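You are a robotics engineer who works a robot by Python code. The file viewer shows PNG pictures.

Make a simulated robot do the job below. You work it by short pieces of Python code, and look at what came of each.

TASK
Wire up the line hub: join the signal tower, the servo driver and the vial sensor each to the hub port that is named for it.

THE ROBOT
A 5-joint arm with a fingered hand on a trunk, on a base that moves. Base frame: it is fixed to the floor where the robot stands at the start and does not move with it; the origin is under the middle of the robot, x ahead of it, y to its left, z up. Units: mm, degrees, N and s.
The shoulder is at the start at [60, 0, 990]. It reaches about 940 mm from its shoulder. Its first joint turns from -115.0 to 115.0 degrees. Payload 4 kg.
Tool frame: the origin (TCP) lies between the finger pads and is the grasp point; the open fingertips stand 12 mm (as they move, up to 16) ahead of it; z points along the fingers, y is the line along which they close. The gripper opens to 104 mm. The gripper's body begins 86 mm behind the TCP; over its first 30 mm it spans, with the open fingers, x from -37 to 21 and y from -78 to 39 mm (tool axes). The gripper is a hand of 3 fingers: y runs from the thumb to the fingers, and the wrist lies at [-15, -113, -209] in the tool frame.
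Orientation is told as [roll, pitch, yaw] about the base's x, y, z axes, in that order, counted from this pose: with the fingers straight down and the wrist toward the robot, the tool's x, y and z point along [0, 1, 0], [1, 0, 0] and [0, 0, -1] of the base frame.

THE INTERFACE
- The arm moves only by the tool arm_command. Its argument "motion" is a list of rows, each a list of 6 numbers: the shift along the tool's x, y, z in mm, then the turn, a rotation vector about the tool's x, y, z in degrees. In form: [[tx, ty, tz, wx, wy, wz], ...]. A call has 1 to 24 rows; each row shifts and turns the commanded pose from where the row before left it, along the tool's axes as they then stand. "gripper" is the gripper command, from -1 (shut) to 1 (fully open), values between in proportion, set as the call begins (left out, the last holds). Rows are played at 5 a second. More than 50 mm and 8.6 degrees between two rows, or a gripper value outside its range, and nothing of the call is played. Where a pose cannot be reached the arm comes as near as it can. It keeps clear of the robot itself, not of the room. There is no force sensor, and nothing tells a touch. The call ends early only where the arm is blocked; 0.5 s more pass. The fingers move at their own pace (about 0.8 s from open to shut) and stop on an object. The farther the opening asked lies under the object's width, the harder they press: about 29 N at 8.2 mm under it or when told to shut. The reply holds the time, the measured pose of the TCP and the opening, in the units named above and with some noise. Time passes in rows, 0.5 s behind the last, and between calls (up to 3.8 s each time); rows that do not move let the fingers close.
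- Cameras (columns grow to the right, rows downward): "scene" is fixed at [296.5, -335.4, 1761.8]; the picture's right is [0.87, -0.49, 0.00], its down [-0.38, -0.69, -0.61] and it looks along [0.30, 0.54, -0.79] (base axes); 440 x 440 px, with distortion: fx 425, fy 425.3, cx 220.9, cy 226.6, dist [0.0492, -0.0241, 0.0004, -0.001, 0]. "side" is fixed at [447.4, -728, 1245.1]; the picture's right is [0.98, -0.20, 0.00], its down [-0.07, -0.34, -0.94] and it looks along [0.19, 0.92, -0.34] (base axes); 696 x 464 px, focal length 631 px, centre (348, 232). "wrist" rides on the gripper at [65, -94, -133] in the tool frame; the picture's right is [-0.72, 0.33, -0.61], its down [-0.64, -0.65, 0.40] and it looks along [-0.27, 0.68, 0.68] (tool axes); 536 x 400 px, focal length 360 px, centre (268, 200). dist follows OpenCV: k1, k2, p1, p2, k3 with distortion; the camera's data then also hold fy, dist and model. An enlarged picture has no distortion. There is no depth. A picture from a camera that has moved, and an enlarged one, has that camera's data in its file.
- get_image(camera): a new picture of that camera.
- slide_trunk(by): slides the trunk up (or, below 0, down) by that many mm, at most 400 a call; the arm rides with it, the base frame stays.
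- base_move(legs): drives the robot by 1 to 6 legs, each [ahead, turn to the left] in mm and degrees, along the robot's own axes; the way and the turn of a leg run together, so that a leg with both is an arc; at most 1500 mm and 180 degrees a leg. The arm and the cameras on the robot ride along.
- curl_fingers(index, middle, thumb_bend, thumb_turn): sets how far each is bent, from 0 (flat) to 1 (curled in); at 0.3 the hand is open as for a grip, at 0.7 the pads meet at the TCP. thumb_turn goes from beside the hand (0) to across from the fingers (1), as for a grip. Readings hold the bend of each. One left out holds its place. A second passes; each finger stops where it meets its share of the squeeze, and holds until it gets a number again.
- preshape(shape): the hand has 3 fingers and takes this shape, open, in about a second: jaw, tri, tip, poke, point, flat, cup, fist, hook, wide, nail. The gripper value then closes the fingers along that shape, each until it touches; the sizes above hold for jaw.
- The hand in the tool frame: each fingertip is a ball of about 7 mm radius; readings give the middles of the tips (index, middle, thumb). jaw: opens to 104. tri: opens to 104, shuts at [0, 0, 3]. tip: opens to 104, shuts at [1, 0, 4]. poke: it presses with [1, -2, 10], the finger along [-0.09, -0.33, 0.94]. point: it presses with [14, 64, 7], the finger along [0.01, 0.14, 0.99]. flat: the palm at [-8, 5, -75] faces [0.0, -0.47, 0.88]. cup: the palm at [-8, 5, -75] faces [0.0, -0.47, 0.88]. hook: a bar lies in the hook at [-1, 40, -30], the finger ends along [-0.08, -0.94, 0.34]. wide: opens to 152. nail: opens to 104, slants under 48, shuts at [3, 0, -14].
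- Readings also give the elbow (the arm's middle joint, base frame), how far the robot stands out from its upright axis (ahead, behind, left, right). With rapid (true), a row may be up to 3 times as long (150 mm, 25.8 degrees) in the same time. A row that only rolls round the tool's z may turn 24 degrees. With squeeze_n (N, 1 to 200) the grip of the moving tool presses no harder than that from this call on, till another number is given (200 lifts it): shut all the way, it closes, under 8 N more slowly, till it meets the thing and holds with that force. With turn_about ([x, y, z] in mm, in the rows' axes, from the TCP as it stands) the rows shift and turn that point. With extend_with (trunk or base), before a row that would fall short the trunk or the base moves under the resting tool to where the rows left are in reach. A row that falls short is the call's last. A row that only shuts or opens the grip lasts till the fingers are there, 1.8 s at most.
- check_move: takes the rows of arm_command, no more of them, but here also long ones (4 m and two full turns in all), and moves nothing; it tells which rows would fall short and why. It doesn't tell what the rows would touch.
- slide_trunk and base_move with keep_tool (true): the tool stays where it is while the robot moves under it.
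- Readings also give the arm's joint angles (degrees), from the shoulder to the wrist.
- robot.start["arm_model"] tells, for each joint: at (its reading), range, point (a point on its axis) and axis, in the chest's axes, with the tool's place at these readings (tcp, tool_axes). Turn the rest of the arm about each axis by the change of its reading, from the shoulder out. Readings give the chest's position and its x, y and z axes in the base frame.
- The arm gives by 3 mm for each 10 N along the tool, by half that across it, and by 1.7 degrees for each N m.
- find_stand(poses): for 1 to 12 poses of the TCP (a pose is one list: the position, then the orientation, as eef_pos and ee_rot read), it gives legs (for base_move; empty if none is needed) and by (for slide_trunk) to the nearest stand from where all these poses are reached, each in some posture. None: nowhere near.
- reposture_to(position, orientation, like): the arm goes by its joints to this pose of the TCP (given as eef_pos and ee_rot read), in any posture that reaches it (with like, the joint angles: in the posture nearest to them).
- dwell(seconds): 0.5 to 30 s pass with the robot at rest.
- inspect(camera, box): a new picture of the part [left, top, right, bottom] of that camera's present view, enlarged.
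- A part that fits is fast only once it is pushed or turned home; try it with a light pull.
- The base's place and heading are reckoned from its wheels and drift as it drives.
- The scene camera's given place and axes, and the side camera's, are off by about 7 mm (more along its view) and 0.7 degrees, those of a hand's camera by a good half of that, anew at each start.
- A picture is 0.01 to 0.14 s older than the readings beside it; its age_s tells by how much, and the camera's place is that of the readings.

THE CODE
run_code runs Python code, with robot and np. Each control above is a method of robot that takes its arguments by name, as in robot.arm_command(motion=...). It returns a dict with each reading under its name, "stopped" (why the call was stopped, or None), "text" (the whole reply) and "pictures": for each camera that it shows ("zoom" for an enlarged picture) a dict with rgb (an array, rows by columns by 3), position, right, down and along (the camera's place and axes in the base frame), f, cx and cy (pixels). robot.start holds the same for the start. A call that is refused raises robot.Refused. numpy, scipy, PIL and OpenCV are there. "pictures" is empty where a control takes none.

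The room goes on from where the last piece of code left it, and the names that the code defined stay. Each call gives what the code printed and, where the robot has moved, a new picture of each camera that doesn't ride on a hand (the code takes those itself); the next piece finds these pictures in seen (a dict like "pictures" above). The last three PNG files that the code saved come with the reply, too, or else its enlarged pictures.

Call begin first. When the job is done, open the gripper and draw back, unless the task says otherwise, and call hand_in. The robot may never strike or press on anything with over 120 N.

Request:
begin()

```text
The code runs in /workdir/runs/start0.
t: 0.0
eef_pos: [297.2, 15.3, 957.1]
ee_rot: [-0.1, 34.9, -0.1]
finger_gap: 103.3
shape: jaw
bend: [0.3, 0.3, 0.3, 0.97]
fingertips: [[6.0, 58.7, 3.1], [-11.1, 59.0, 3.8], [-0.4, -58.9, 1.6]]
joint angles: [0.0, -17.8, 0.0, 135.3, 0.0, 60.4, 0.0]
elbow: [-8.8, 0.4, 1326.2]
trunk travel left (down, up): [-503.0, 487.0]
robot x, y, heading: [-0.1, 1.4, 0.2]
stands out: [384.0, 286.0, 326.0, 326.0]
chest position: [0.2, -0.6, 990.4]
chest axes: [[1.0, 0.0, 0.0], [0.0, 1.0, -0.0001], [0.0, 0.0001, 1.0]]
at 0 s; pictures: scene, side
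```

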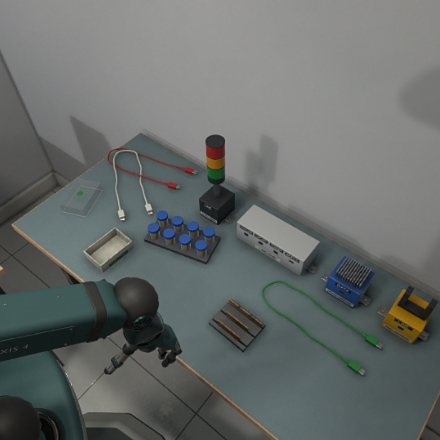

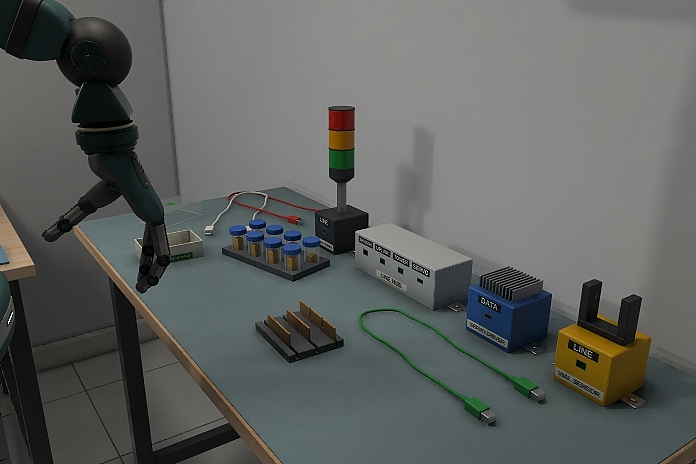

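```python
print(robot.start.keys())
print(robot.start['arm_model'])
print(robot.start['text'])
from PIL import Image
def save(p,name,scale=1):
    im=Image.fromarray(np.asarray(p['rgb']).astype(np.uint8))
    if scale!=1: im=im.resize((int(im.width*scale),int(im.height*scale)),Image.LANCZOS)
    im.save(name)
r=robot.inspect(camera='side',box=[340,210,490,320]); save(r['pictures']['zoom'],'a.png'); print(r['text']); print({k:v for k,v in r['pictures']['zoom'].items() if k!='rgb'})
r=robot.inspect(camera='side',box=[450,260,660,430]); save(r['pictures']['zoom'],'b.png')
r=robot.inspect(camera='side',box=[190,170,380,290]); save(r['pictures']['zoom'],'c.png')
```

```text
dict_keys(['stopped', 'text', 't', 'eef_pos', 'ee_rot', 'finger_gap', 'shape', 'bend', 'fingertips', 'joint angles', 'elbow', 'trunk travel left (down, up)', 'robot x, y, heading', 'stands out', 'chest position', 'chest axes', 'pictures', 'arm_model'])
{'at': [0.05, -17.76, 0.0, 135.33, 0.0, 60.37, 0.0], 'range': [[-112.0, 112.0], [-18.0, 155.0], [0.0, 0.0], [2.0, 147.0], [0.0, 0.0], [-115.0, 115.0], [-172.0, 172.0]], 'point': [[60.0, -0.1, -99.9], [60.0, -0.1, 0.1], [28.9, -0.1, 97.0], [-7.9, -0.1, 334.7], [110.0, -0.1, 315.3], [323.7, -0.3, 203.7], [326.3, -0.3, 133.7]], 'axis': [[0.0, 0.0001, -1.0], [0.0008, 1.0, 0.0001], [0.0, 0.0, 0.0], [0.0008, 1.0, 0.0001], [0.0, 0.0, 0.0], [0.0008, 1.0, 0.0001], [0.036, 0.0001, -0.9994]], 'slides': [False, False, False, False, False, False, False], 'tcp': [297.0, 14.8, -32.8], 'tool_axes': [[0.0008, 1.0, 0.0001], [0.8198, -0.0006, -0.5727], [-0.5727, 0.0005, -0.8198]]}
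t: 0.0
eef_pos: [297.2, 15.3, 957.1]
ee_rot: [-0.1, 34.9, -0.1]
finger_gap: 103.3
shape: jaw
bend: [0.3, 0.3, 0.3, 0.97]
fingertips: [[6.0, 58.7, 3.1], [-11.1, 59.0, 3.8], [-0.4, -58.9, 1.6]]
joint angles: [0.0, -17.8, 0.0, 135.3, 0.0, 60.4, 0.0]
elbow: [-8.8, 0.4, 1326.2]
trunk travel left (down, up): [-503.0, 487.0]
robot x, y, heading: [-0.1, 1.4, 0.2]
stands out: [384.0, 286.0, 326.0, 326.0]
chest position: [0.2, -0.6, 990.4]
chest axes: [[1.0, 0.0, 0.0], [0.0, 1.0, -0.0001], [0.0, 0.0001, 1.0]]
4.22 times; it has an f, cx and cy of its own
{'position': array([ 447.4, -728. , 1245.1]), 'right': array([ 0.9789, -0.2042,  0.    ]), 'down': array([-0.0701, -0.3359, -0.9393]), 'along': array([ 0.1918,  0.9195, -0.3431]), 'f': 2661.3, 'cx': 65.4, 'cy': 92.8, 'age_s': 0.028}
at 0 s; pictures: a.png, b.png, c.png
```

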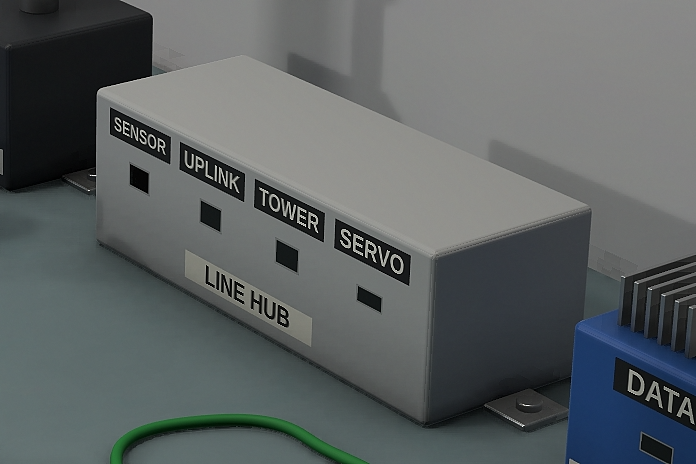

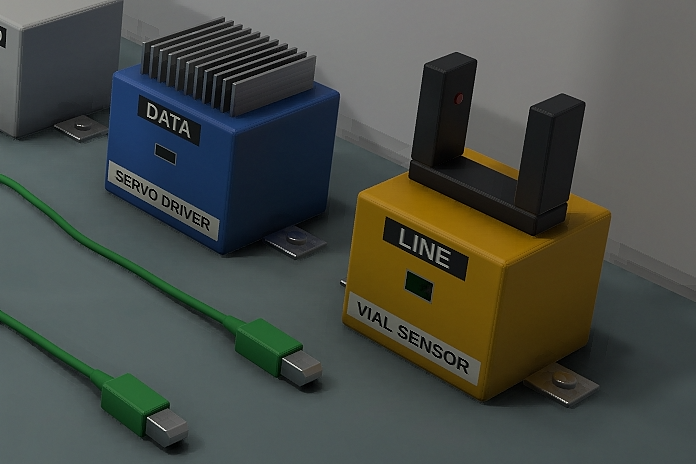

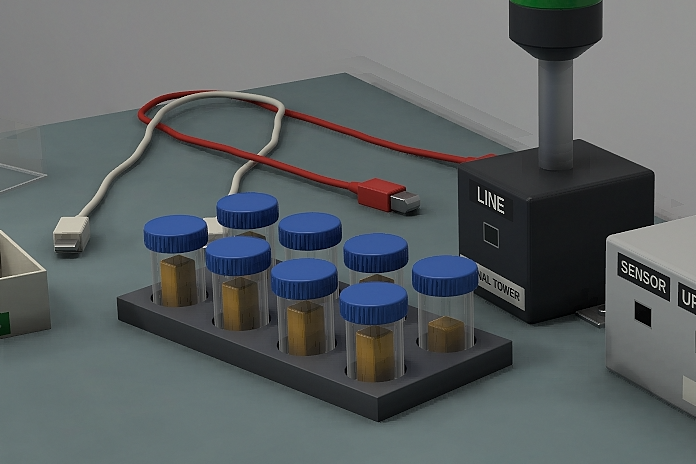

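```python
Z={}
r=robot.inspect(camera='scene',box=[90,130,240,280]); Z['s1']=r['pictures']['zoom']; save(r['pictures']['zoom'],'a.png')
r=robot.inspect(camera='scene',box=[250,240,440,430]); Z['s2']=r['pictures']['zoom']; save(r['pictures']['zoom'],'b.png')
r=robot.inspect(camera='scene',box=[190,170,340,320]); Z['s3']=r['pictures']['zoom']; save(r['pictures']['zoom'],'c.png')
for k in Z: print({a:v for a,v in Z[k].items() if a!='rgb'})
```

```text
{'position': array([ 296.5, -335.4, 1761.8]), 'right': array([ 0.8744, -0.4852,  0.    ]), 'down': array([-0.3833, -0.6907, -0.6133]), 'along': array([ 0.2976,  0.5362, -0.7899]), 'f': 1249.4, 'cx': 383.1, 'cy': 283.1, 'age_s': 0.036}
{'position': array([ 296.5, -335.4, 1761.8]), 'right': array([ 0.8744, -0.4852,  0.    ]), 'down': array([-0.3833, -0.6907, -0.6133]), 'along': array([ 0.2976,  0.5362, -0.7899]), 'f': 994.1, 'cx': -67.7, 'cy': -30.8, 'age_s': 0.036}
{'position': array([ 296.5, -335.4, 1761.8]), 'right': array([ 0.8744, -0.4852,  0.    ]), 'down': array([-0.3833, -0.6907, -0.6133]), 'along': array([ 0.2976,  0.5362, -0.7899]), 'f': 1250.1, 'cx': 90.7, 'cy': 166.1, 'age_s': 0.036}
at 0 s; pictures: a.png, b.png, c.png
```

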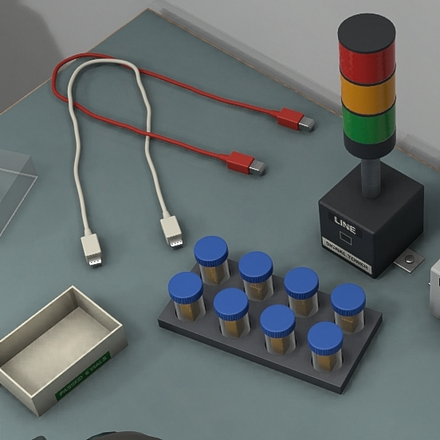

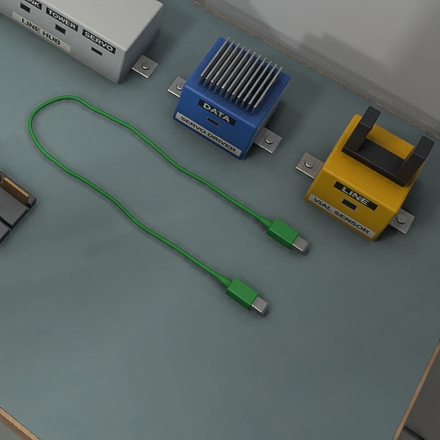

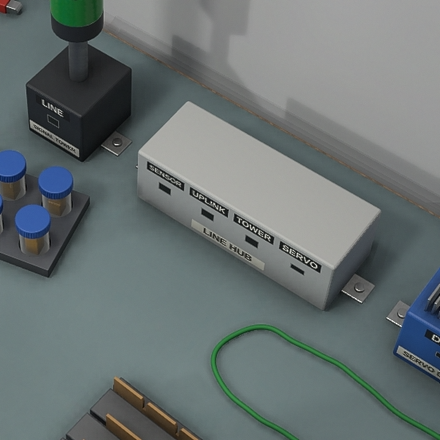

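```python
import cv2
from scipy.spatial.transform import Rotation as Rot
np.set_printoptions(precision=2,suppress=True,linewidth=150)
def ray(p,u,v):
    x=(u-p['cx'])/p['f']; y=(v-p['cy'])/p.get('fy',p['f'])
    if 'dist' in p and p['dist'] is not None:
        pt=cv2.undistortPoints(np.array([[[x,y]]],float),np.eye(3),np.array(p['dist'],float))[0,0]; x,y=pt
    d=np.array(p['along'])+x*np.array(p['right'])+y*np.array(p['down'])
    return np.array(p['position'],float),d/np.linalg.norm(d)
def onz(p,u,v,z):
    o,d=ray(p,u,v); return o+d*(z-o[2])/d[2]
def tri(*obs):
    A=np.zeros((3,3));b=np.zeros(3);rs=[]
    for p,u,v in obs:
        o,d=ray(p,u,v);M=np.eye(3)-np.outer(d,d);A+=M;b+=M@o;rs.append((o,M))
    X=np.linalg.solve(A,b)
    return X,[round(float(np.linalg.norm(M@(X-o))),1) for o,M in rs]
def proj(p,X):
    q=np.array(X,float)-p['position']; z=q@p['along']
    return np.array([p['cx']+p['f']*(q@p['right'])/z,p['cy']+p.get('fy',p['f'])*(q@p['down'])/z])
Z['d1']=robot.inspect(camera='side',box=[340,210,490,320])['pictures']['zoom']
Z['d2']=robot.inspect(camera='side',box=[450,260,660,430])['pictures']['zoom']
Z['d3']=robot.inspect(camera='side',box=[190,170,380,290])['pictures']['zoom']
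for n,a,b in [('hSENSOR',(139,178),(165,188)),('hUPLINK',(211,216),(208,213)),('hTOWER',(287,256),(252,241)),('hSERVO',(369,298),(297,270)),('hub top FL',(97,92),(139,150)),('hub top FR',(435,254),(331,277)),('hub top BR',(591,207),(380,210)),('hub bot FR',(425,427),(326,310)),('screw',(529,401),(359,287))]:
    print(n,tri((Z['d1'],*a),(Z['s3'],*b)))
for n,a,b in [('servo',(165,154),(213,122)),('sensor',(419,286),(349,203)),('g1 tip',(311,372),(305,247)),('g2 tip',(177,432),(265,309)),('g1 body',(268,335),(283,230)),('g2 body',(136,390),(242,291))]:
    print(n,tri((Z['d2'],*a),(Z['s2'],*b)))
for n,a,b in [('tower',(491,235),(346,238)),('r2 body',(381,186),(240,160)),('w1 body',(71,224),(91,244)),('vial cap',(445,266),(348,294)),('rack corner',(379,421),(341,395)),('table corner',(346,73),(150,9))]:
    print(n,tri((Z['d3'],*a),(Z['s1'],*b)))
print(robot.start['pictures']['scene'].keys())
```

```text
hSENSOR (array([680.9 , 226.64, 852.14]), [4.7, 4.7])
hUPLINK (array([699.76, 184.32, 851.72]), [5.2, 5.2])
hTOWER (array([716.98, 139.54, 852.59]), [5.2, 5.2])
hSERVO (array([733.91,  94.91, 853.78]), [4.9, 4.9])
hub top FL (array([671.11, 258.7 , 877.94]), [5.1, 5.1])
hub top FR (array([743.11,  61.75, 883.1 ]), [2.4, 2.4])
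hub top BR (array([818.23,  98.53, 880.62]), [5.8, 5.8])
hub bot FR (array([748.31,  65.67, 816.61]), [6.7, 6.7])
screw (array([787.06,  69.4 , 820.49]), [5.6, 5.6])
servo (array([787.54, -34.62, 855.11]), [6.2, 6.2])
sensor (array([ 844.35, -168.98,  856.39]), [7.5, 7.5])
g1 tip (array([ 793.11, -177.61,  826.63]), [6.9, 6.9])
g2 tip (array([ 719.33, -206.26,  828.24]), [5.6, 5.6])
g1 body (array([ 784.38, -154.67,  830.74]), [6.4, 6.4])
g2 body (array([ 710.58, -183.29,  832.7 ]), [4.7, 4.7])
tower (array([630.6 , 346.4 , 851.15]), [4.2, 4.2])
r2 body (array([594.8 , 511.43, 824.5 ]), [3.7, 3.7])
w1 body (array([421.58, 479.85, 824.84]), [2.8, 2.8])
vial cap (array([597.24, 279.09, 862.01]), [4.2, 4.2])
rack corner (array([555.48, 214.18, 814.63]), [3.0, 3.0])
table corner (array([607.12, 789.11, 813.26]), [5.4, 5.4])
dict_keys(['position', 'right', 'down', 'along', 'f', 'cx', 'cy', 'fy', 'dist', 'model', 'age_s', 'rgb'])
at 0 s; pictures: 008_zoom.png, 009_zoom.png, 010_zoom.png
```

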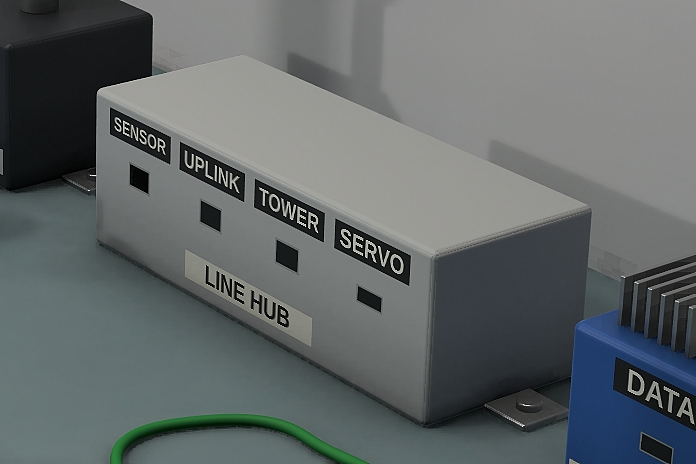

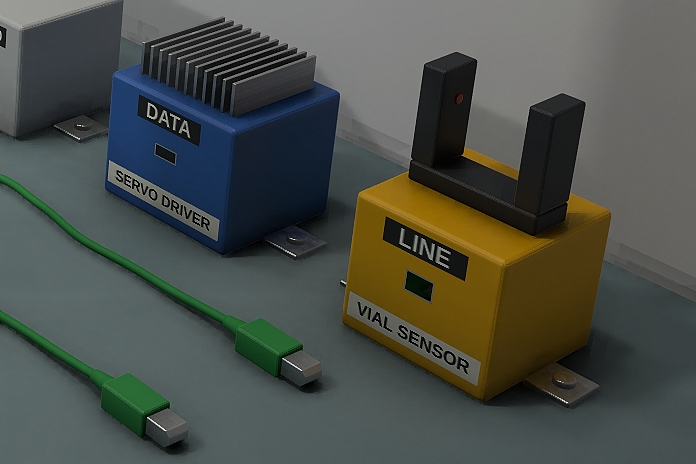

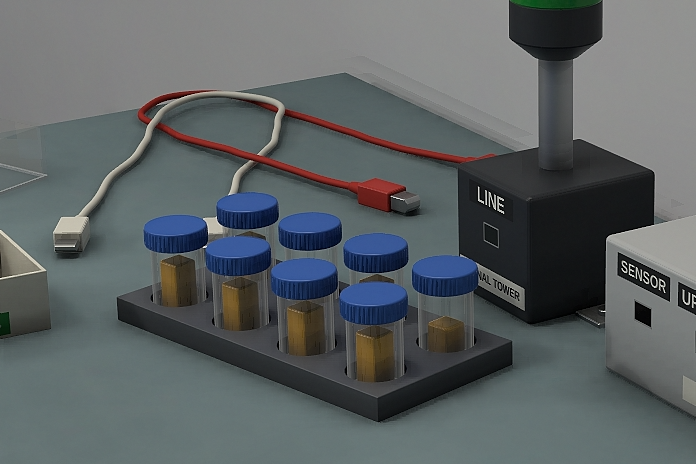

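```python
S=robot.start['pictures']['scene']; D=robot.start['pictures']['side']
a=np.array([np.cos(np.radians(21.9)),np.sin(np.radians(21.9)),0]); b=np.array([-a[1],a[0],0])
def ab(X): return np.array([X@a,X@b,X[2]])
for n,px in [('FL',(13,226)),('front',(280,440)),('BL',(140,131)),('right',(420,440)),('right2',(440,385)),('back',(440,300))]:
    X=onz(S,*px,815); print(n,X,ab(X))
for n,X in [('hSENSOR',[680.9,226.6,852]),('hTOWER',[717,139.5,852]),('hSERVO',[733.9,94.9,852]),('servo',[787.5,-34.6,855]),('sensor',[844,-169,856]),('tower',[630.6,346.4,851]),('g1',[784,-154.7,830]),('g2',[710.6,-183.3,830]),('r2',[594.8,511.4,824]),('w1',[421.6,479.9,824]),('rack',[555.5,214.2,815])]:
    print(n,ab(np.array(X,float)))
r=robot.inspect(camera='side',box=[20,140,200,300]); save(r['pictures']['zoom'],'a.png')
r=robot.get_image(camera='wrist'); save(r['pictures']['wrist'],'b.png',2); print({k:v for k,v in r['pictures']['wrist'].items() if k!='rgb'})
r=robot.inspect(camera='scene',box=[0,260,220,440]); save(r['pictures']['zoom'],'c.png',2)
```

```text
FL [146.92 590.83 815.  ] [356.69 493.39 815.  ]
front [ 493.75 -225.67  815.  ] [ 373.95 -393.55  815.  ]
BL [612.4  800.22 815.  ] [866.68 514.05 815.  ]
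right [ 740.04 -359.87  815.  ] [ 552.41 -609.92  815.  ]
right2 [ 857.65 -301.65  815.  ] [ 683.25 -599.77  815.  ]
back [1014.37 -154.46  815.  ] [ 883.56 -521.67  815.  ]
hSENSOR [716.28 -43.72 852.  ]
hTOWER [ 717.29 -138.    852.  ]
hSERVO [ 716.34 -185.68  852.  ]
servo [ 717.77 -325.83  855.  ]
sensor [ 720.06 -471.61  856.  ]
tower [714.3  86.2 851. ]
g1 [ 669.72 -435.96  830.  ]
g2 [ 590.95 -435.12  830.  ]
r2 [742.62 252.64 824.  ]
w1 [570.17 288.02 824.  ]
rack [595.31  -8.45 815.  ]
{'position': array([ 296.4,   79.2, 1120. ]), 'right': array([ 0.62, -0.72,  0.32]), 'down': array([-0.77, -0.64,  0.04]), 'along': array([ 0.17, -0.27, -0.95]), 'f': 359.6, 'cx': 268.0, 'cy': 200.0, 'age_s': 0.035}
at 0 s; pictures: a.png, b.png, c.png
```

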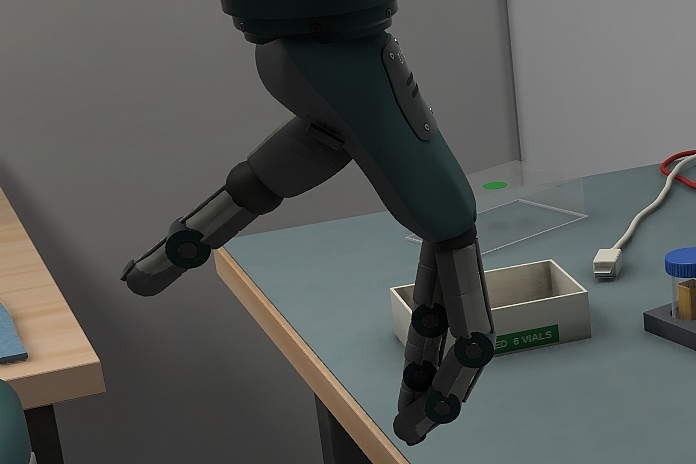

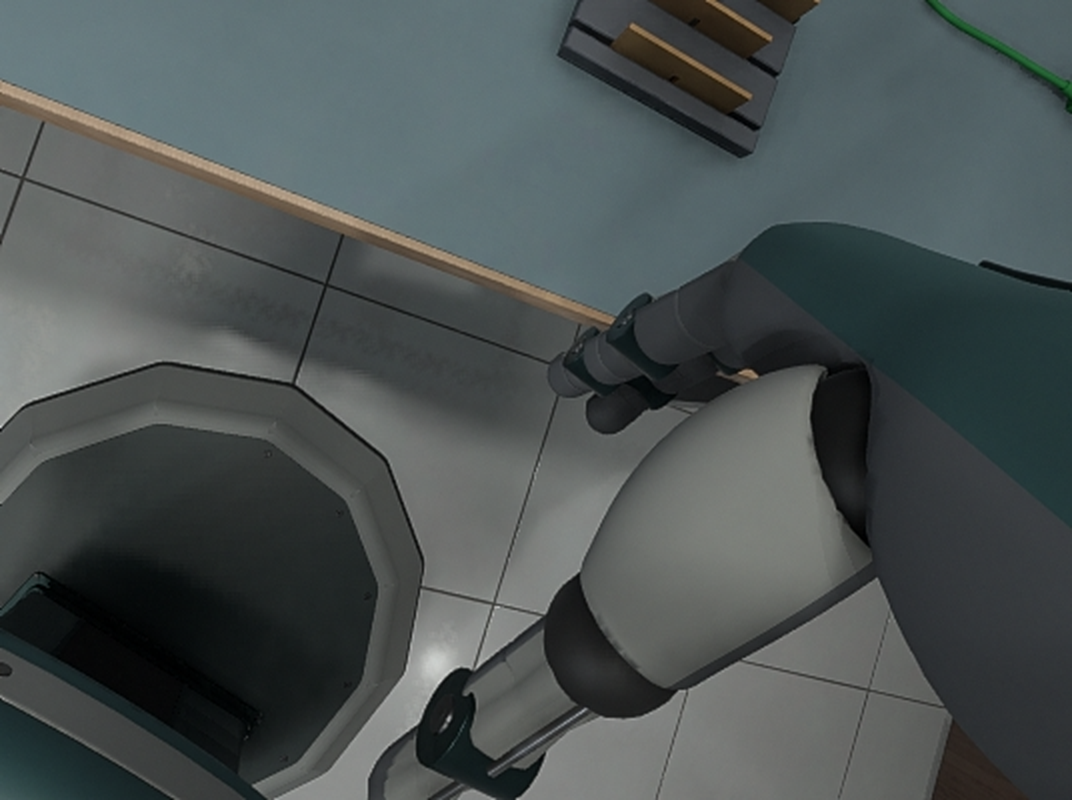

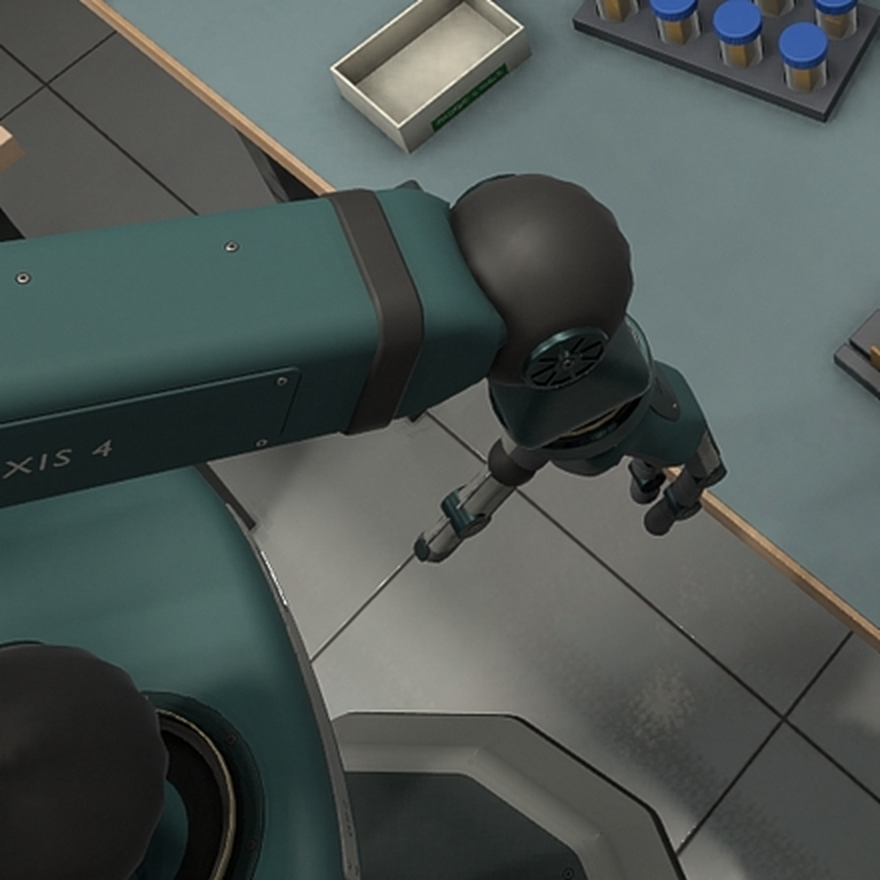

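```python
FP={}
r=robot.curl_fingers(thumb_bend=0.1)
for c in [0.3,0.4,0.5,0.6,0.7,0.75,0.8,0.85,0.9,1.0]:
    r=robot.curl_fingers(index=c,middle=c); FP[('f',c)]=r['fingertips']; print('f',c,r['bend'],r['fingertips'])
r=robot.curl_fingers(index=0.1,middle=0.1)
for c in [0.1,0.2,0.3,0.4,0.5,0.6,0.7,0.8,0.9]:
    r=robot.curl_fingers(thumb_bend=c); FP[('t',c)]=r['fingertips']; print('t',c,r['bend'],r['fingertips'])
r=robot.preshape(shape='jaw'); print(r['text'])
```

```text
f 0.3 [0.3, 0.3, 0.02, 0.97] [[6.0, 58.7, 3.1], [-11.1, 59.0, 3.8], [-1.5, -75.5, -5.6]]
f 0.4 [0.3, 0.4, 0.05, 0.97] [[6.0, 58.7, 3.1], [-10.1, 45.9, 3.3], [-2.0, -74.9, -6.5]]
f 0.5 [0.49, 0.5, 0.02, 0.98] [[6.4, 34.6, 4.9], [-11.5, 32.5, 4.0], [-1.9, -74.7, -5.1]]
f 0.6 [0.59, 0.6, 0.02, 0.98] [[6.4, 19.9, 3.7], [-11.1, 19.4, 3.7], [-1.9, -74.7, -5.1]]
f 0.7 [0.69, 0.7, 0.02, 0.98] [[6.2, 7.0, 5.3], [-11.3, 6.6, 4.5], [-1.9, -74.7, -5.1]]
f 0.75 [0.75, 0.75, 0.02, 0.98] [[6.0, -4.0, -3.9], [-9.9, -3.2, -5.5], [-1.9, -74.7, -5.1]]
f 0.8 [0.8, 0.8, 0.04, 1.0] [[4.6, -11.7, -14.0], [-9.5, -10.4, -16.2], [-1.9, -74.7, -5.1]]
f 0.85 [0.85, 0.85, 0.05, 1.0] [[3.8, -15.8, -25.9], [-8.9, -14.0, -28.2], [-1.9, -74.7, -5.1]]
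f 0.9 [0.9, 0.9, 0.05, 1.0] [[4.0, -15.7, -39.0], [-8.8, -13.5, -38.7], [-1.9, -74.7, -5.1]]
f 1.0 [0.98, 1.0, 0.05, 1.0] [[5.2, -7.5, -55.0], [-9.2, -7.3, -57.1], [-1.9, -74.7, -5.1]]
t 0.1 [0.39, 0.28, 0.02, 0.98] [[7.2, 52.1, -7.3], [-10.8, 63.2, -4.9], [-1.9, -74.7, -5.1]]
t 0.2 [0.2, 0.12, 0.22, 0.98] [[9.3, 74.1, -7.6], [-11.1, 88.8, -5.7], [-0.8, -68.5, -1.1]]
t 0.3 [0.11, 0.1, 0.33, 1.0] [[9.7, 84.9, -13.4], [-10.9, 92.0, -8.0], [0.7, -59.9, 1.3]]
t 0.4 [0.11, 0.1, 0.33, 1.0] [[9.7, 84.9, -13.4], [-10.9, 92.0, -8.0], [2.3, -55.4, 1.7]]
t 0.5 [0.11, 0.1, 0.33, 1.0] [[9.7, 84.9, -13.4], [-10.9, 92.0, -8.0], [3.9, -48.9, 4.3]]
t 0.6 [0.11, 0.1, 0.33, 1.0] [[9.7, 84.9, -13.4], [-10.9, 92.0, -8.0], [3.5, -39.1, 5.1]]
t 0.7 [0.11, 0.1, 0.78, 0.99] [[9.7, 84.9, -13.4], [-10.9, 92.0, -8.0], [5.0, -21.4, 5.1]]
t 0.8 [0.11, 0.1, 0.86, 0.98] [[9.7, 84.9, -13.4], [-10.9, 92.0, -8.0], [7.5, -4.9, 2.8]]
t 0.9 [0.11, 0.1, 1.0, 0.83] [[9.7, 84.9, -13.4], [-10.9, 92.0, -8.0], [4.8, 19.5, -10.5]]
t: 24.3
eef_pos: [297.2, 15.3, 957.1]
ee_rot: [-0.1, 34.9, 0.0]
finger_gap: 102.0
shape: jaw
bend: [0.31, 0.3, 0.3, 0.97]
fingertips: [[5.4, 57.4, 2.9], [-11.3, 59.2, 4.8], [1.4, -58.1, 2.0]]
joint angles: [0.0, -17.8, 0.0, 135.3, 0.0, 60.4, 0.0]
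elbow: [-8.8, 0.4, 1326.2]
trunk travel left (down, up): [-503.0, 487.0]
robot x, y, heading: [-0.1, 1.4, 0.2]
stands out: [384.0, 286.0, 326.0, 326.0]
chest position: [0.2, -0.6, 990.4]
chest axes: [[1.0, 0.0, 0.0], [0.0, 1.0, -0.0001], [0.0, 0.0001, 1.0]]
at 24 s; pictures: scene, side
```

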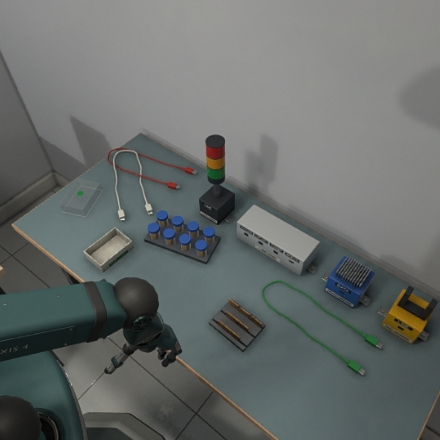

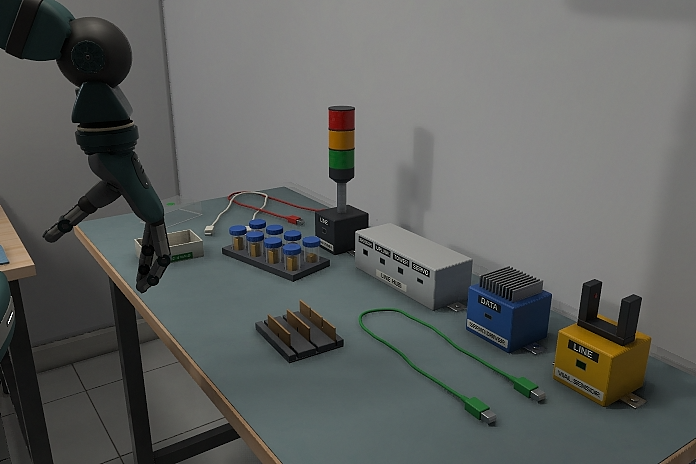

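```python
from scipy.optimize import least_squares
AM=robot.start['arm_model']; JI=[0,1,3,5,6]
Q0=np.array(AM['at'])[JI]; PT=np.array(AM['point'])[JI]; AX=np.array(AM['axis'])[JI]; AX/=np.linalg.norm(AX,axis=1)[:,None]
RNG=np.array(AM['range'])[JI]
R0=np.array([[0,1,0],[1,0,0],[0,0,-1]],float).T
def orth(M):
    U,_,V=np.linalg.svd(M); return U@V
TA=orth(np.array(AM['tool_axes']).T); TP=np.array(AM['tcp'])
def rpy2R(e): return Rot.from_euler('xyz',e,degrees=True).as_matrix()@R0
def R2rpy(R): return Rot.from_matrix(R@R0.T).as_euler('xyz',degrees=True)
def rv(v): return Rot.from_rotvec(np.radians(v)).as_matrix()
def logR(R): return np.degrees(Rot.from_matrix(R).as_rotvec())
def fk_c(q):
    R=np.eye(3);t=np.zeros(3)
    for i in range(5):
        Ri=rv(AX[i]*(q[i]-Q0[i])); t=R@(PT[i]-Ri@PT[i])+t; R=R@Ri
    return R@TP+t,R@TA
ST={}
def upd(r):
    if 'eef_pos' in r:
        ST['p']=np.array(r['eef_pos'],float);ST['R']=rpy2R(r['ee_rot']);ST['q']=np.array(r['joint angles'])[JI]
        ST['cp']=np.array(r['chest position'],float);ST['cR']=orth(np.array(r['chest axes']).T);ST['base']=np.array(r['robot x, y, heading']);ST['r']=r
        ST['tips']=np.array(r['fingertips'])
    return r
upd(r)
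def fk(q):
    p,R=fk_c(q); return ST['cp']+ST['cR']@p,ST['cR']@R
RAX=TA.T@AX[4]; WR=TA.T@(PT[3]-TP)
print('roll axis in tool',RAX,np.degrees(np.arctan2(RAX[1],RAX[2])),'wrist',WR)
print(fk(ST['q']),ST['p'],ST['R'])
print(robot.check_move(motion=[[0,0,0,0,10,0]])['text'])
print(robot.check_move(motion=[[50,0,0,0,0,0]])['text'])
print(robot.check_move(motion=[[0,0,0,0,2,0],[0,0,0,0,2,0],[0,0,0,0,2,0],[0,0,0,0,2,0]]))
```

```text
roll axis in tool [0.  0.6 0.8] 37.00056382294571 wrist [ -15.06 -113.54 -209.18]
(array([297.28,  14.4 , 957.94]), array([[-0.  ,  0.82, -0.57],
       [ 1.  ,  0.  , -0.  ],
       [-0.  , -0.57, -0.82]])) [297.2  15.3 957.1] [[-0.    0.82 -0.57]
 [ 1.    0.   -0.  ]
 [-0.   -0.57 -0.82]]
would fall short: row 1 (row 1: joint 2 at its end (1 is at the shoulder); short by 0.0 mm and 9.0 degrees; no clear posture reaches the last pose from here; it does with the tool turned by [-8.0, 10.0, 8.0] degrees about the base axes; with extend_with the robot looks for a place from which the rows are in reach)
fingertips at the last pose, as now bent (base frame): [[343.0, 21.0, 923.0], [342.0, 5.0, 919.0], [248.0, 16.0, 989.0]]
every row is in reach
fingertips at the last pose, as now bent (base frame): [[342.0, 71.0, 922.0], [343.0, 54.0, 920.0], [248.0, 66.0, 989.0]]
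{'stopped': None, 'text': 'would fall short: row 2, 4 (row 2: joint 2 at its end (1 is at the shoulder); short by 0.0 mm and 3.0 degrees; no clear posture reaches the last pose from here; with extend_with the robot looks for a place from which the rows are in reach)\nfingertips at the last pose, as now bent (base frame): [[342.0, 21.0, 923.0], [342.0, 5.0, 919.0], [248.0, 16.0, 989.0]]', 'would fall short': 'row 2, 4 (row 2: joint 2 at its end (1 is at the shoulder); short by 0.0 mm and 3.0 degrees; no clear posture reaches the last pose from here; with extend_with the robot looks for a place from which the rows are in reach)', 'fingertips at the last pose, as now bent (base frame)': [[342.0, 21.0, 923.0], [342.0, 5.0, 919.0], [248.0, 16.0, 989.0]], 'pictures': {}}
at 24 s; pictures: scene, side
```

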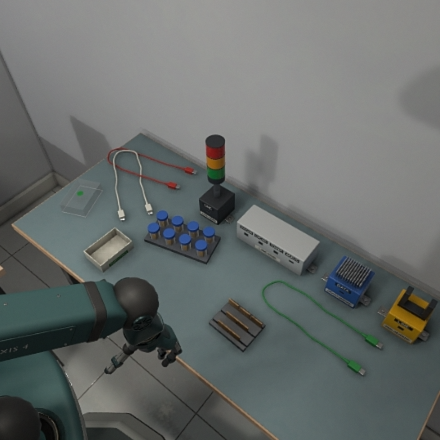

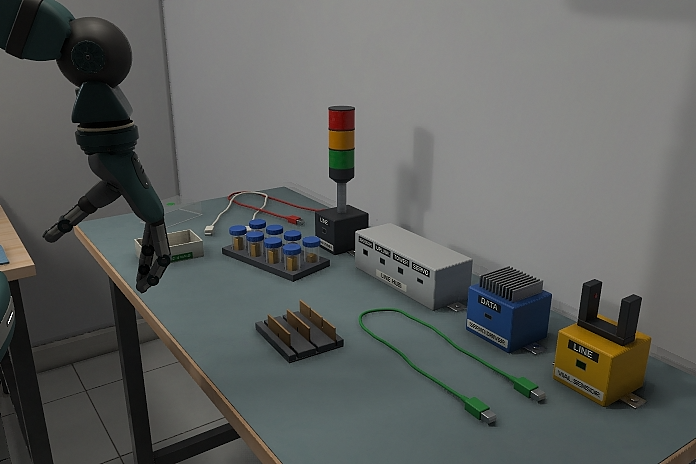

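```python
def ik(p,R,q0=None,wrot=(1,1,1),wp=5.0,pt=None):
    q0=ST['q'] if q0 is None else q0
    pt=np.zeros(3) if pt is None else np.array(pt,float)
    def f(q):
        pp,RR=fk(q); return np.r_[wp*(pp+RR@pt-p),np.array(wrot)*logR(RR@R.T)]
    s=least_squares(f,np.clip(q0,RNG[:,0]+.01,RNG[:,1]-.01),bounds=(RNG[:,0],RNG[:,1]))
    pp,RR=fk(s.x); return s.x,pp+RR@pt-p,logR(RR@R.T)
CMD={}
def sync():
    CMD['p']=ST['p'].copy();CMD['R']=ST['R'].copy()
sync()
def rows_for(poses):
    rows=[];p=CMD['p'];R=CMD['R']
    for pp,RR in poses:
        rows.append([float(x) for x in np.r_[R.T@(pp-p),logR(R.T@RR)]]);p,R=pp,RR
    return rows
def play(poses,**kw):
    r=None
    for i in range(0,len(poses),24):
        ch=poses[i:i+24]
        r=upd(robot.arm_command(motion=rows_for(ch),**kw))
        CMD['p'],CMD['R']=ch[-1][0].copy(),ch[-1][1].copy()
        if r['stopped'] or 'short' in r['text']:
            print('STOP',r['stopped'],r['text'][:400]); sync(); return r
    return r
def err():
    return np.round(ST['p']-CMD['p'],1),np.round(logR(ST['R']@CMD['R'].T),1)
def goq(q,step=35,astep=6,**kw):
    qa,_,_=ik(CMD['p'],CMD['R']); q=np.array(q,float)
    n=1
    while True:
        poses=[fk(qa+(q-qa)*(i+1)/n) for i in range(n)]
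        rw=np.array(rows_for(poses))
        if np.linalg.norm(rw[:,:3],axis=1).max()<=step and np.linalg.norm(rw[:,3:],axis=1).max()<=astep: break
        n+=1
        if n>300: raise Exception('too long')
    return play(poses,**kw)
def trunk(by,**kw):
    r=upd(robot.slide_trunk(by=by,**kw)); sync(); return r
def wpic(name=None,scale=2):
    p=robot.get_image(camera='wrist')['pictures']['wrist']
    if name: save(p,name,scale)
    return p
r=trunk(300); print(r['text'])
W={}
r=goq([0,0,90,0,0]); print(err(),ST['q']); W['a']=wpic('a.png')
r=goq([70,0,90,0,0]); print(err(),ST['q']); W['b']=wpic('b.png')
r=goq([-70,0,90,0,0]); print(err(),ST['q']); W['c']=wpic('c.png')
print(r['text'])
```

```text
t: 28.4
eef_pos: [296.1, 13.6, 1257.6]
ee_rot: [-0.1, 34.9, -0.1]
finger_gap: 100.8
shape: jaw
bend: [0.31, 0.3, 0.31, 0.97]
fingertips: [[5.4, 57.4, 2.9], [-11.3, 59.2, 4.8], [-0.3, -59.6, 2.6]]
joint angles: [0.1, -17.9, 0.0, 135.3, 0.0, 60.5, -0.1]
elbow: [-10.9, 1.5, 1623.3]
trunk travel left (down, up): [-803.0, 187.0]
robot x, y, heading: [-0.1, 1.4, 0.2]
stands out: [384.0, 286.0, 326.0, 326.0]
chest position: [-0.4, 0.6, 1288.0]
chest axes: [[1.0, 0.0, 0.0002], [0.0, 1.0, -0.0001], [-0.0002, 0.0001, 1.0]]
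(array([ 2.1,  1.7, -1.9]), array([-0. ,  0.3,  0.3])) [-0.2  0.2 90.   0.2 -0.1]
(array([ 0.7,  0.8, -2.6]), array([ 0.3, -0.1,  0.2])) [69.8 -0.3 90.5 -0.1  0.2]
(array([ 0.9,  4.1, -0.2]), array([ 0.1,  0.4, -0. ])) [-69.9   0.7  89.3   0.1   0.4]
t: 48.2
eef_pos: [261.3, 599.1, 1629.4]
ee_rot: [0.7, -53.0, 69.4]
finger_gap: 100.7
shape: jaw
bend: [0.31, 0.3, 0.31, 0.97]
fingertips: [[5.4, 57.4, 2.9], [-11.3, 59.2, 4.8], [-0.3, -59.6, 2.6]]
joint angles: [-69.9, 0.7, 0.0, 89.3, 0.0, 0.1, 0.4]
elbow: [71.8, 39.7, 1629.9]
joints allow a turn about the tool's z of: [0.0, 0.0]
trunk travel left (down, up): [-803.0, 187.0]
robot x, y, heading: [-0.1, 1.4, 0.2]
stands out: [296.0, 286.0, 646.0, 326.0]
chest position: [-0.3, 0.6, 1288.0]
chest axes: [[1.0, 0.0, 0.0001], [0.0, 1.0, -0.0001], [-0.0001, 0.0001, 1.0]]
at 48 s; pictures: scene, side, a.png, b.png, c.png
```

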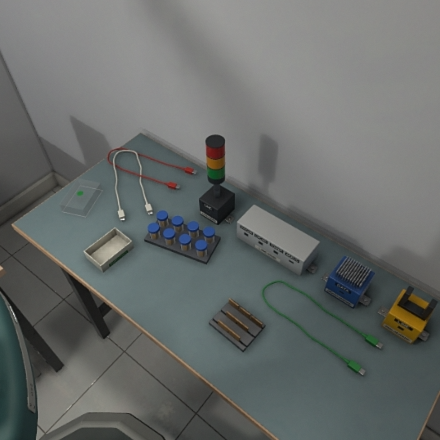

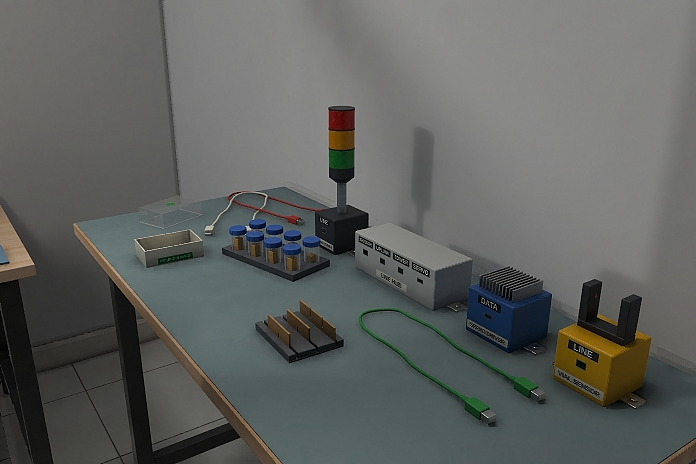

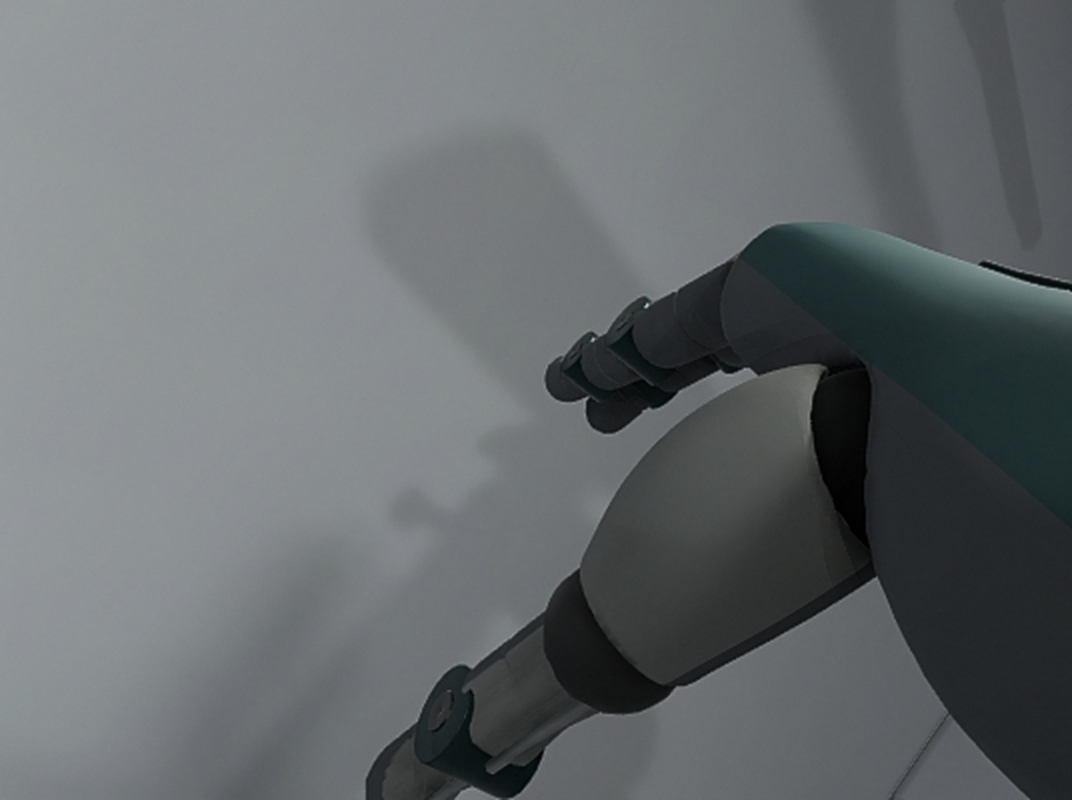

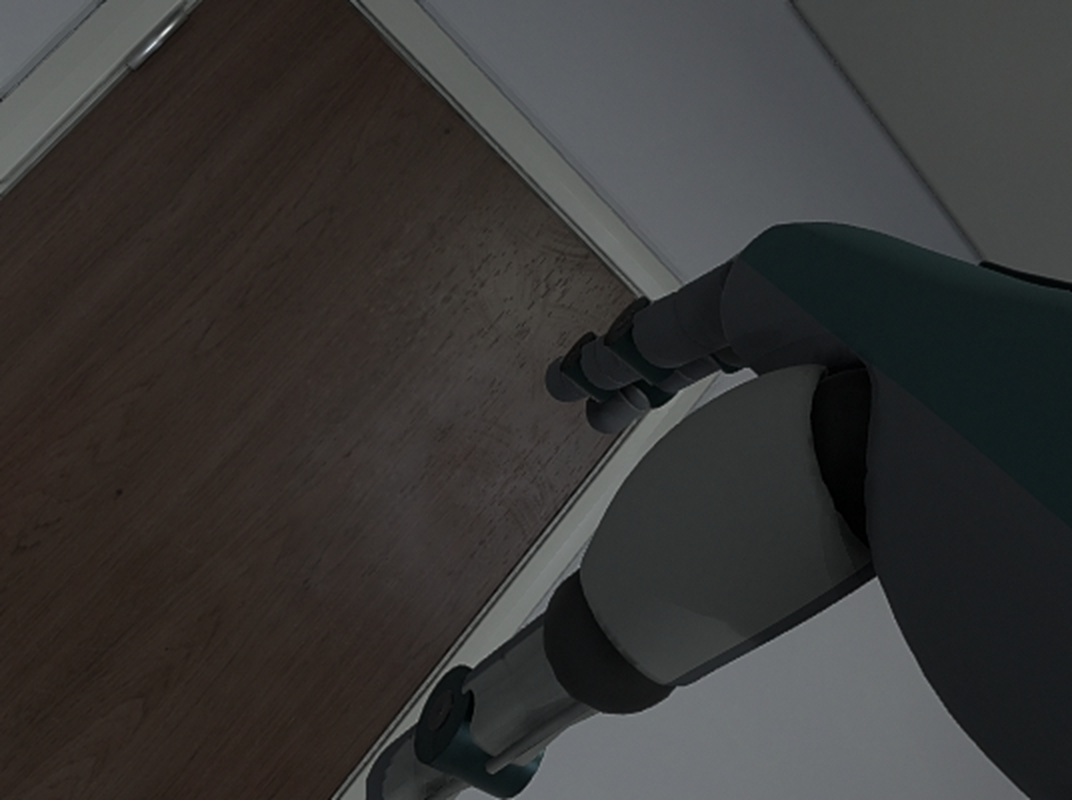

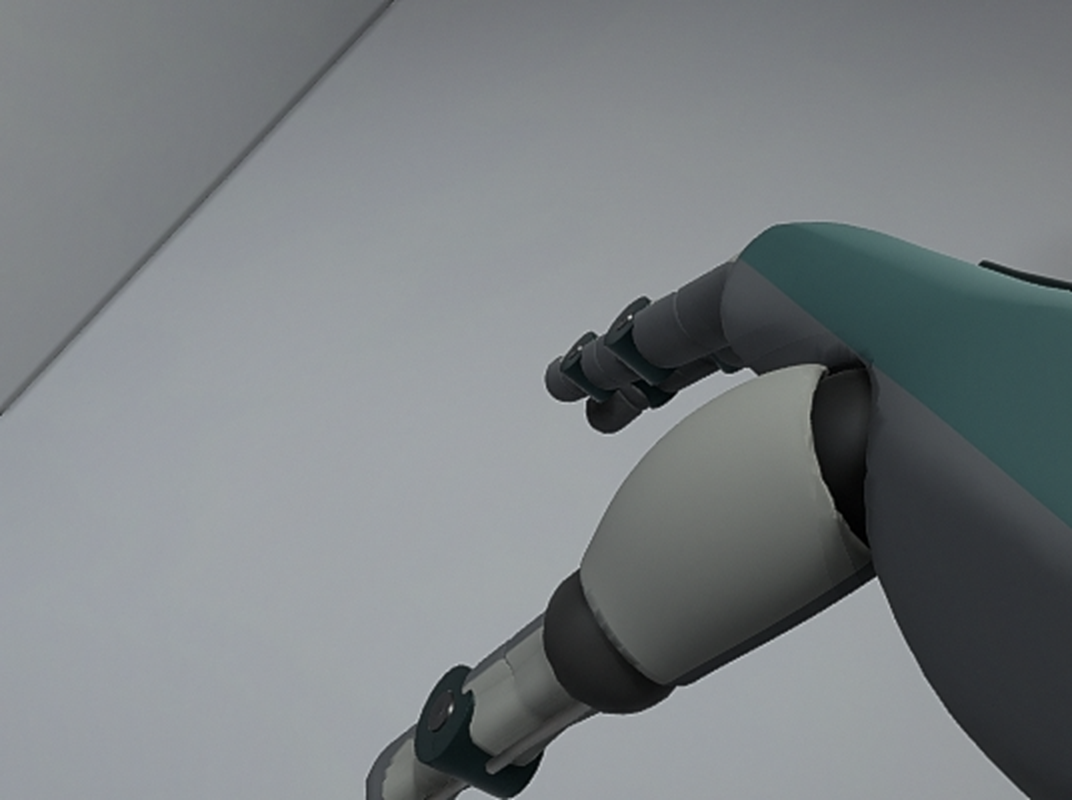

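```python
r=goq([-70,0,90,65,0]); print(err(),ST['q']); W['c']=wpic('c.png')
r=goq([0,0,90,80,0]); print(err(),ST['q']); W['a']=wpic('a.png')
r=goq([65,0,90,65,0]); print(err(),ST['q']); W['b']=wpic('b.png')
```

```text
(array([ 2.2,  2.6, -0.4]), array([ 0. ,  0.1, -0.2])) [-69.9   0.5  89.5  65.1   0.2]
(array([ 1.6,  3.8, -1.8]), array([ 0. ,  0.1, -0. ])) [-0.6  0.2 90.2 79.7  0.7]
(array([ 2.5,  3.6, -4.2]), array([ 0.3,  0. , -0. ])) [64.6 -0.1 90.8 64.6  0.5]
at 59 s; pictures: scene, side, c.png, a.png, b.png
```

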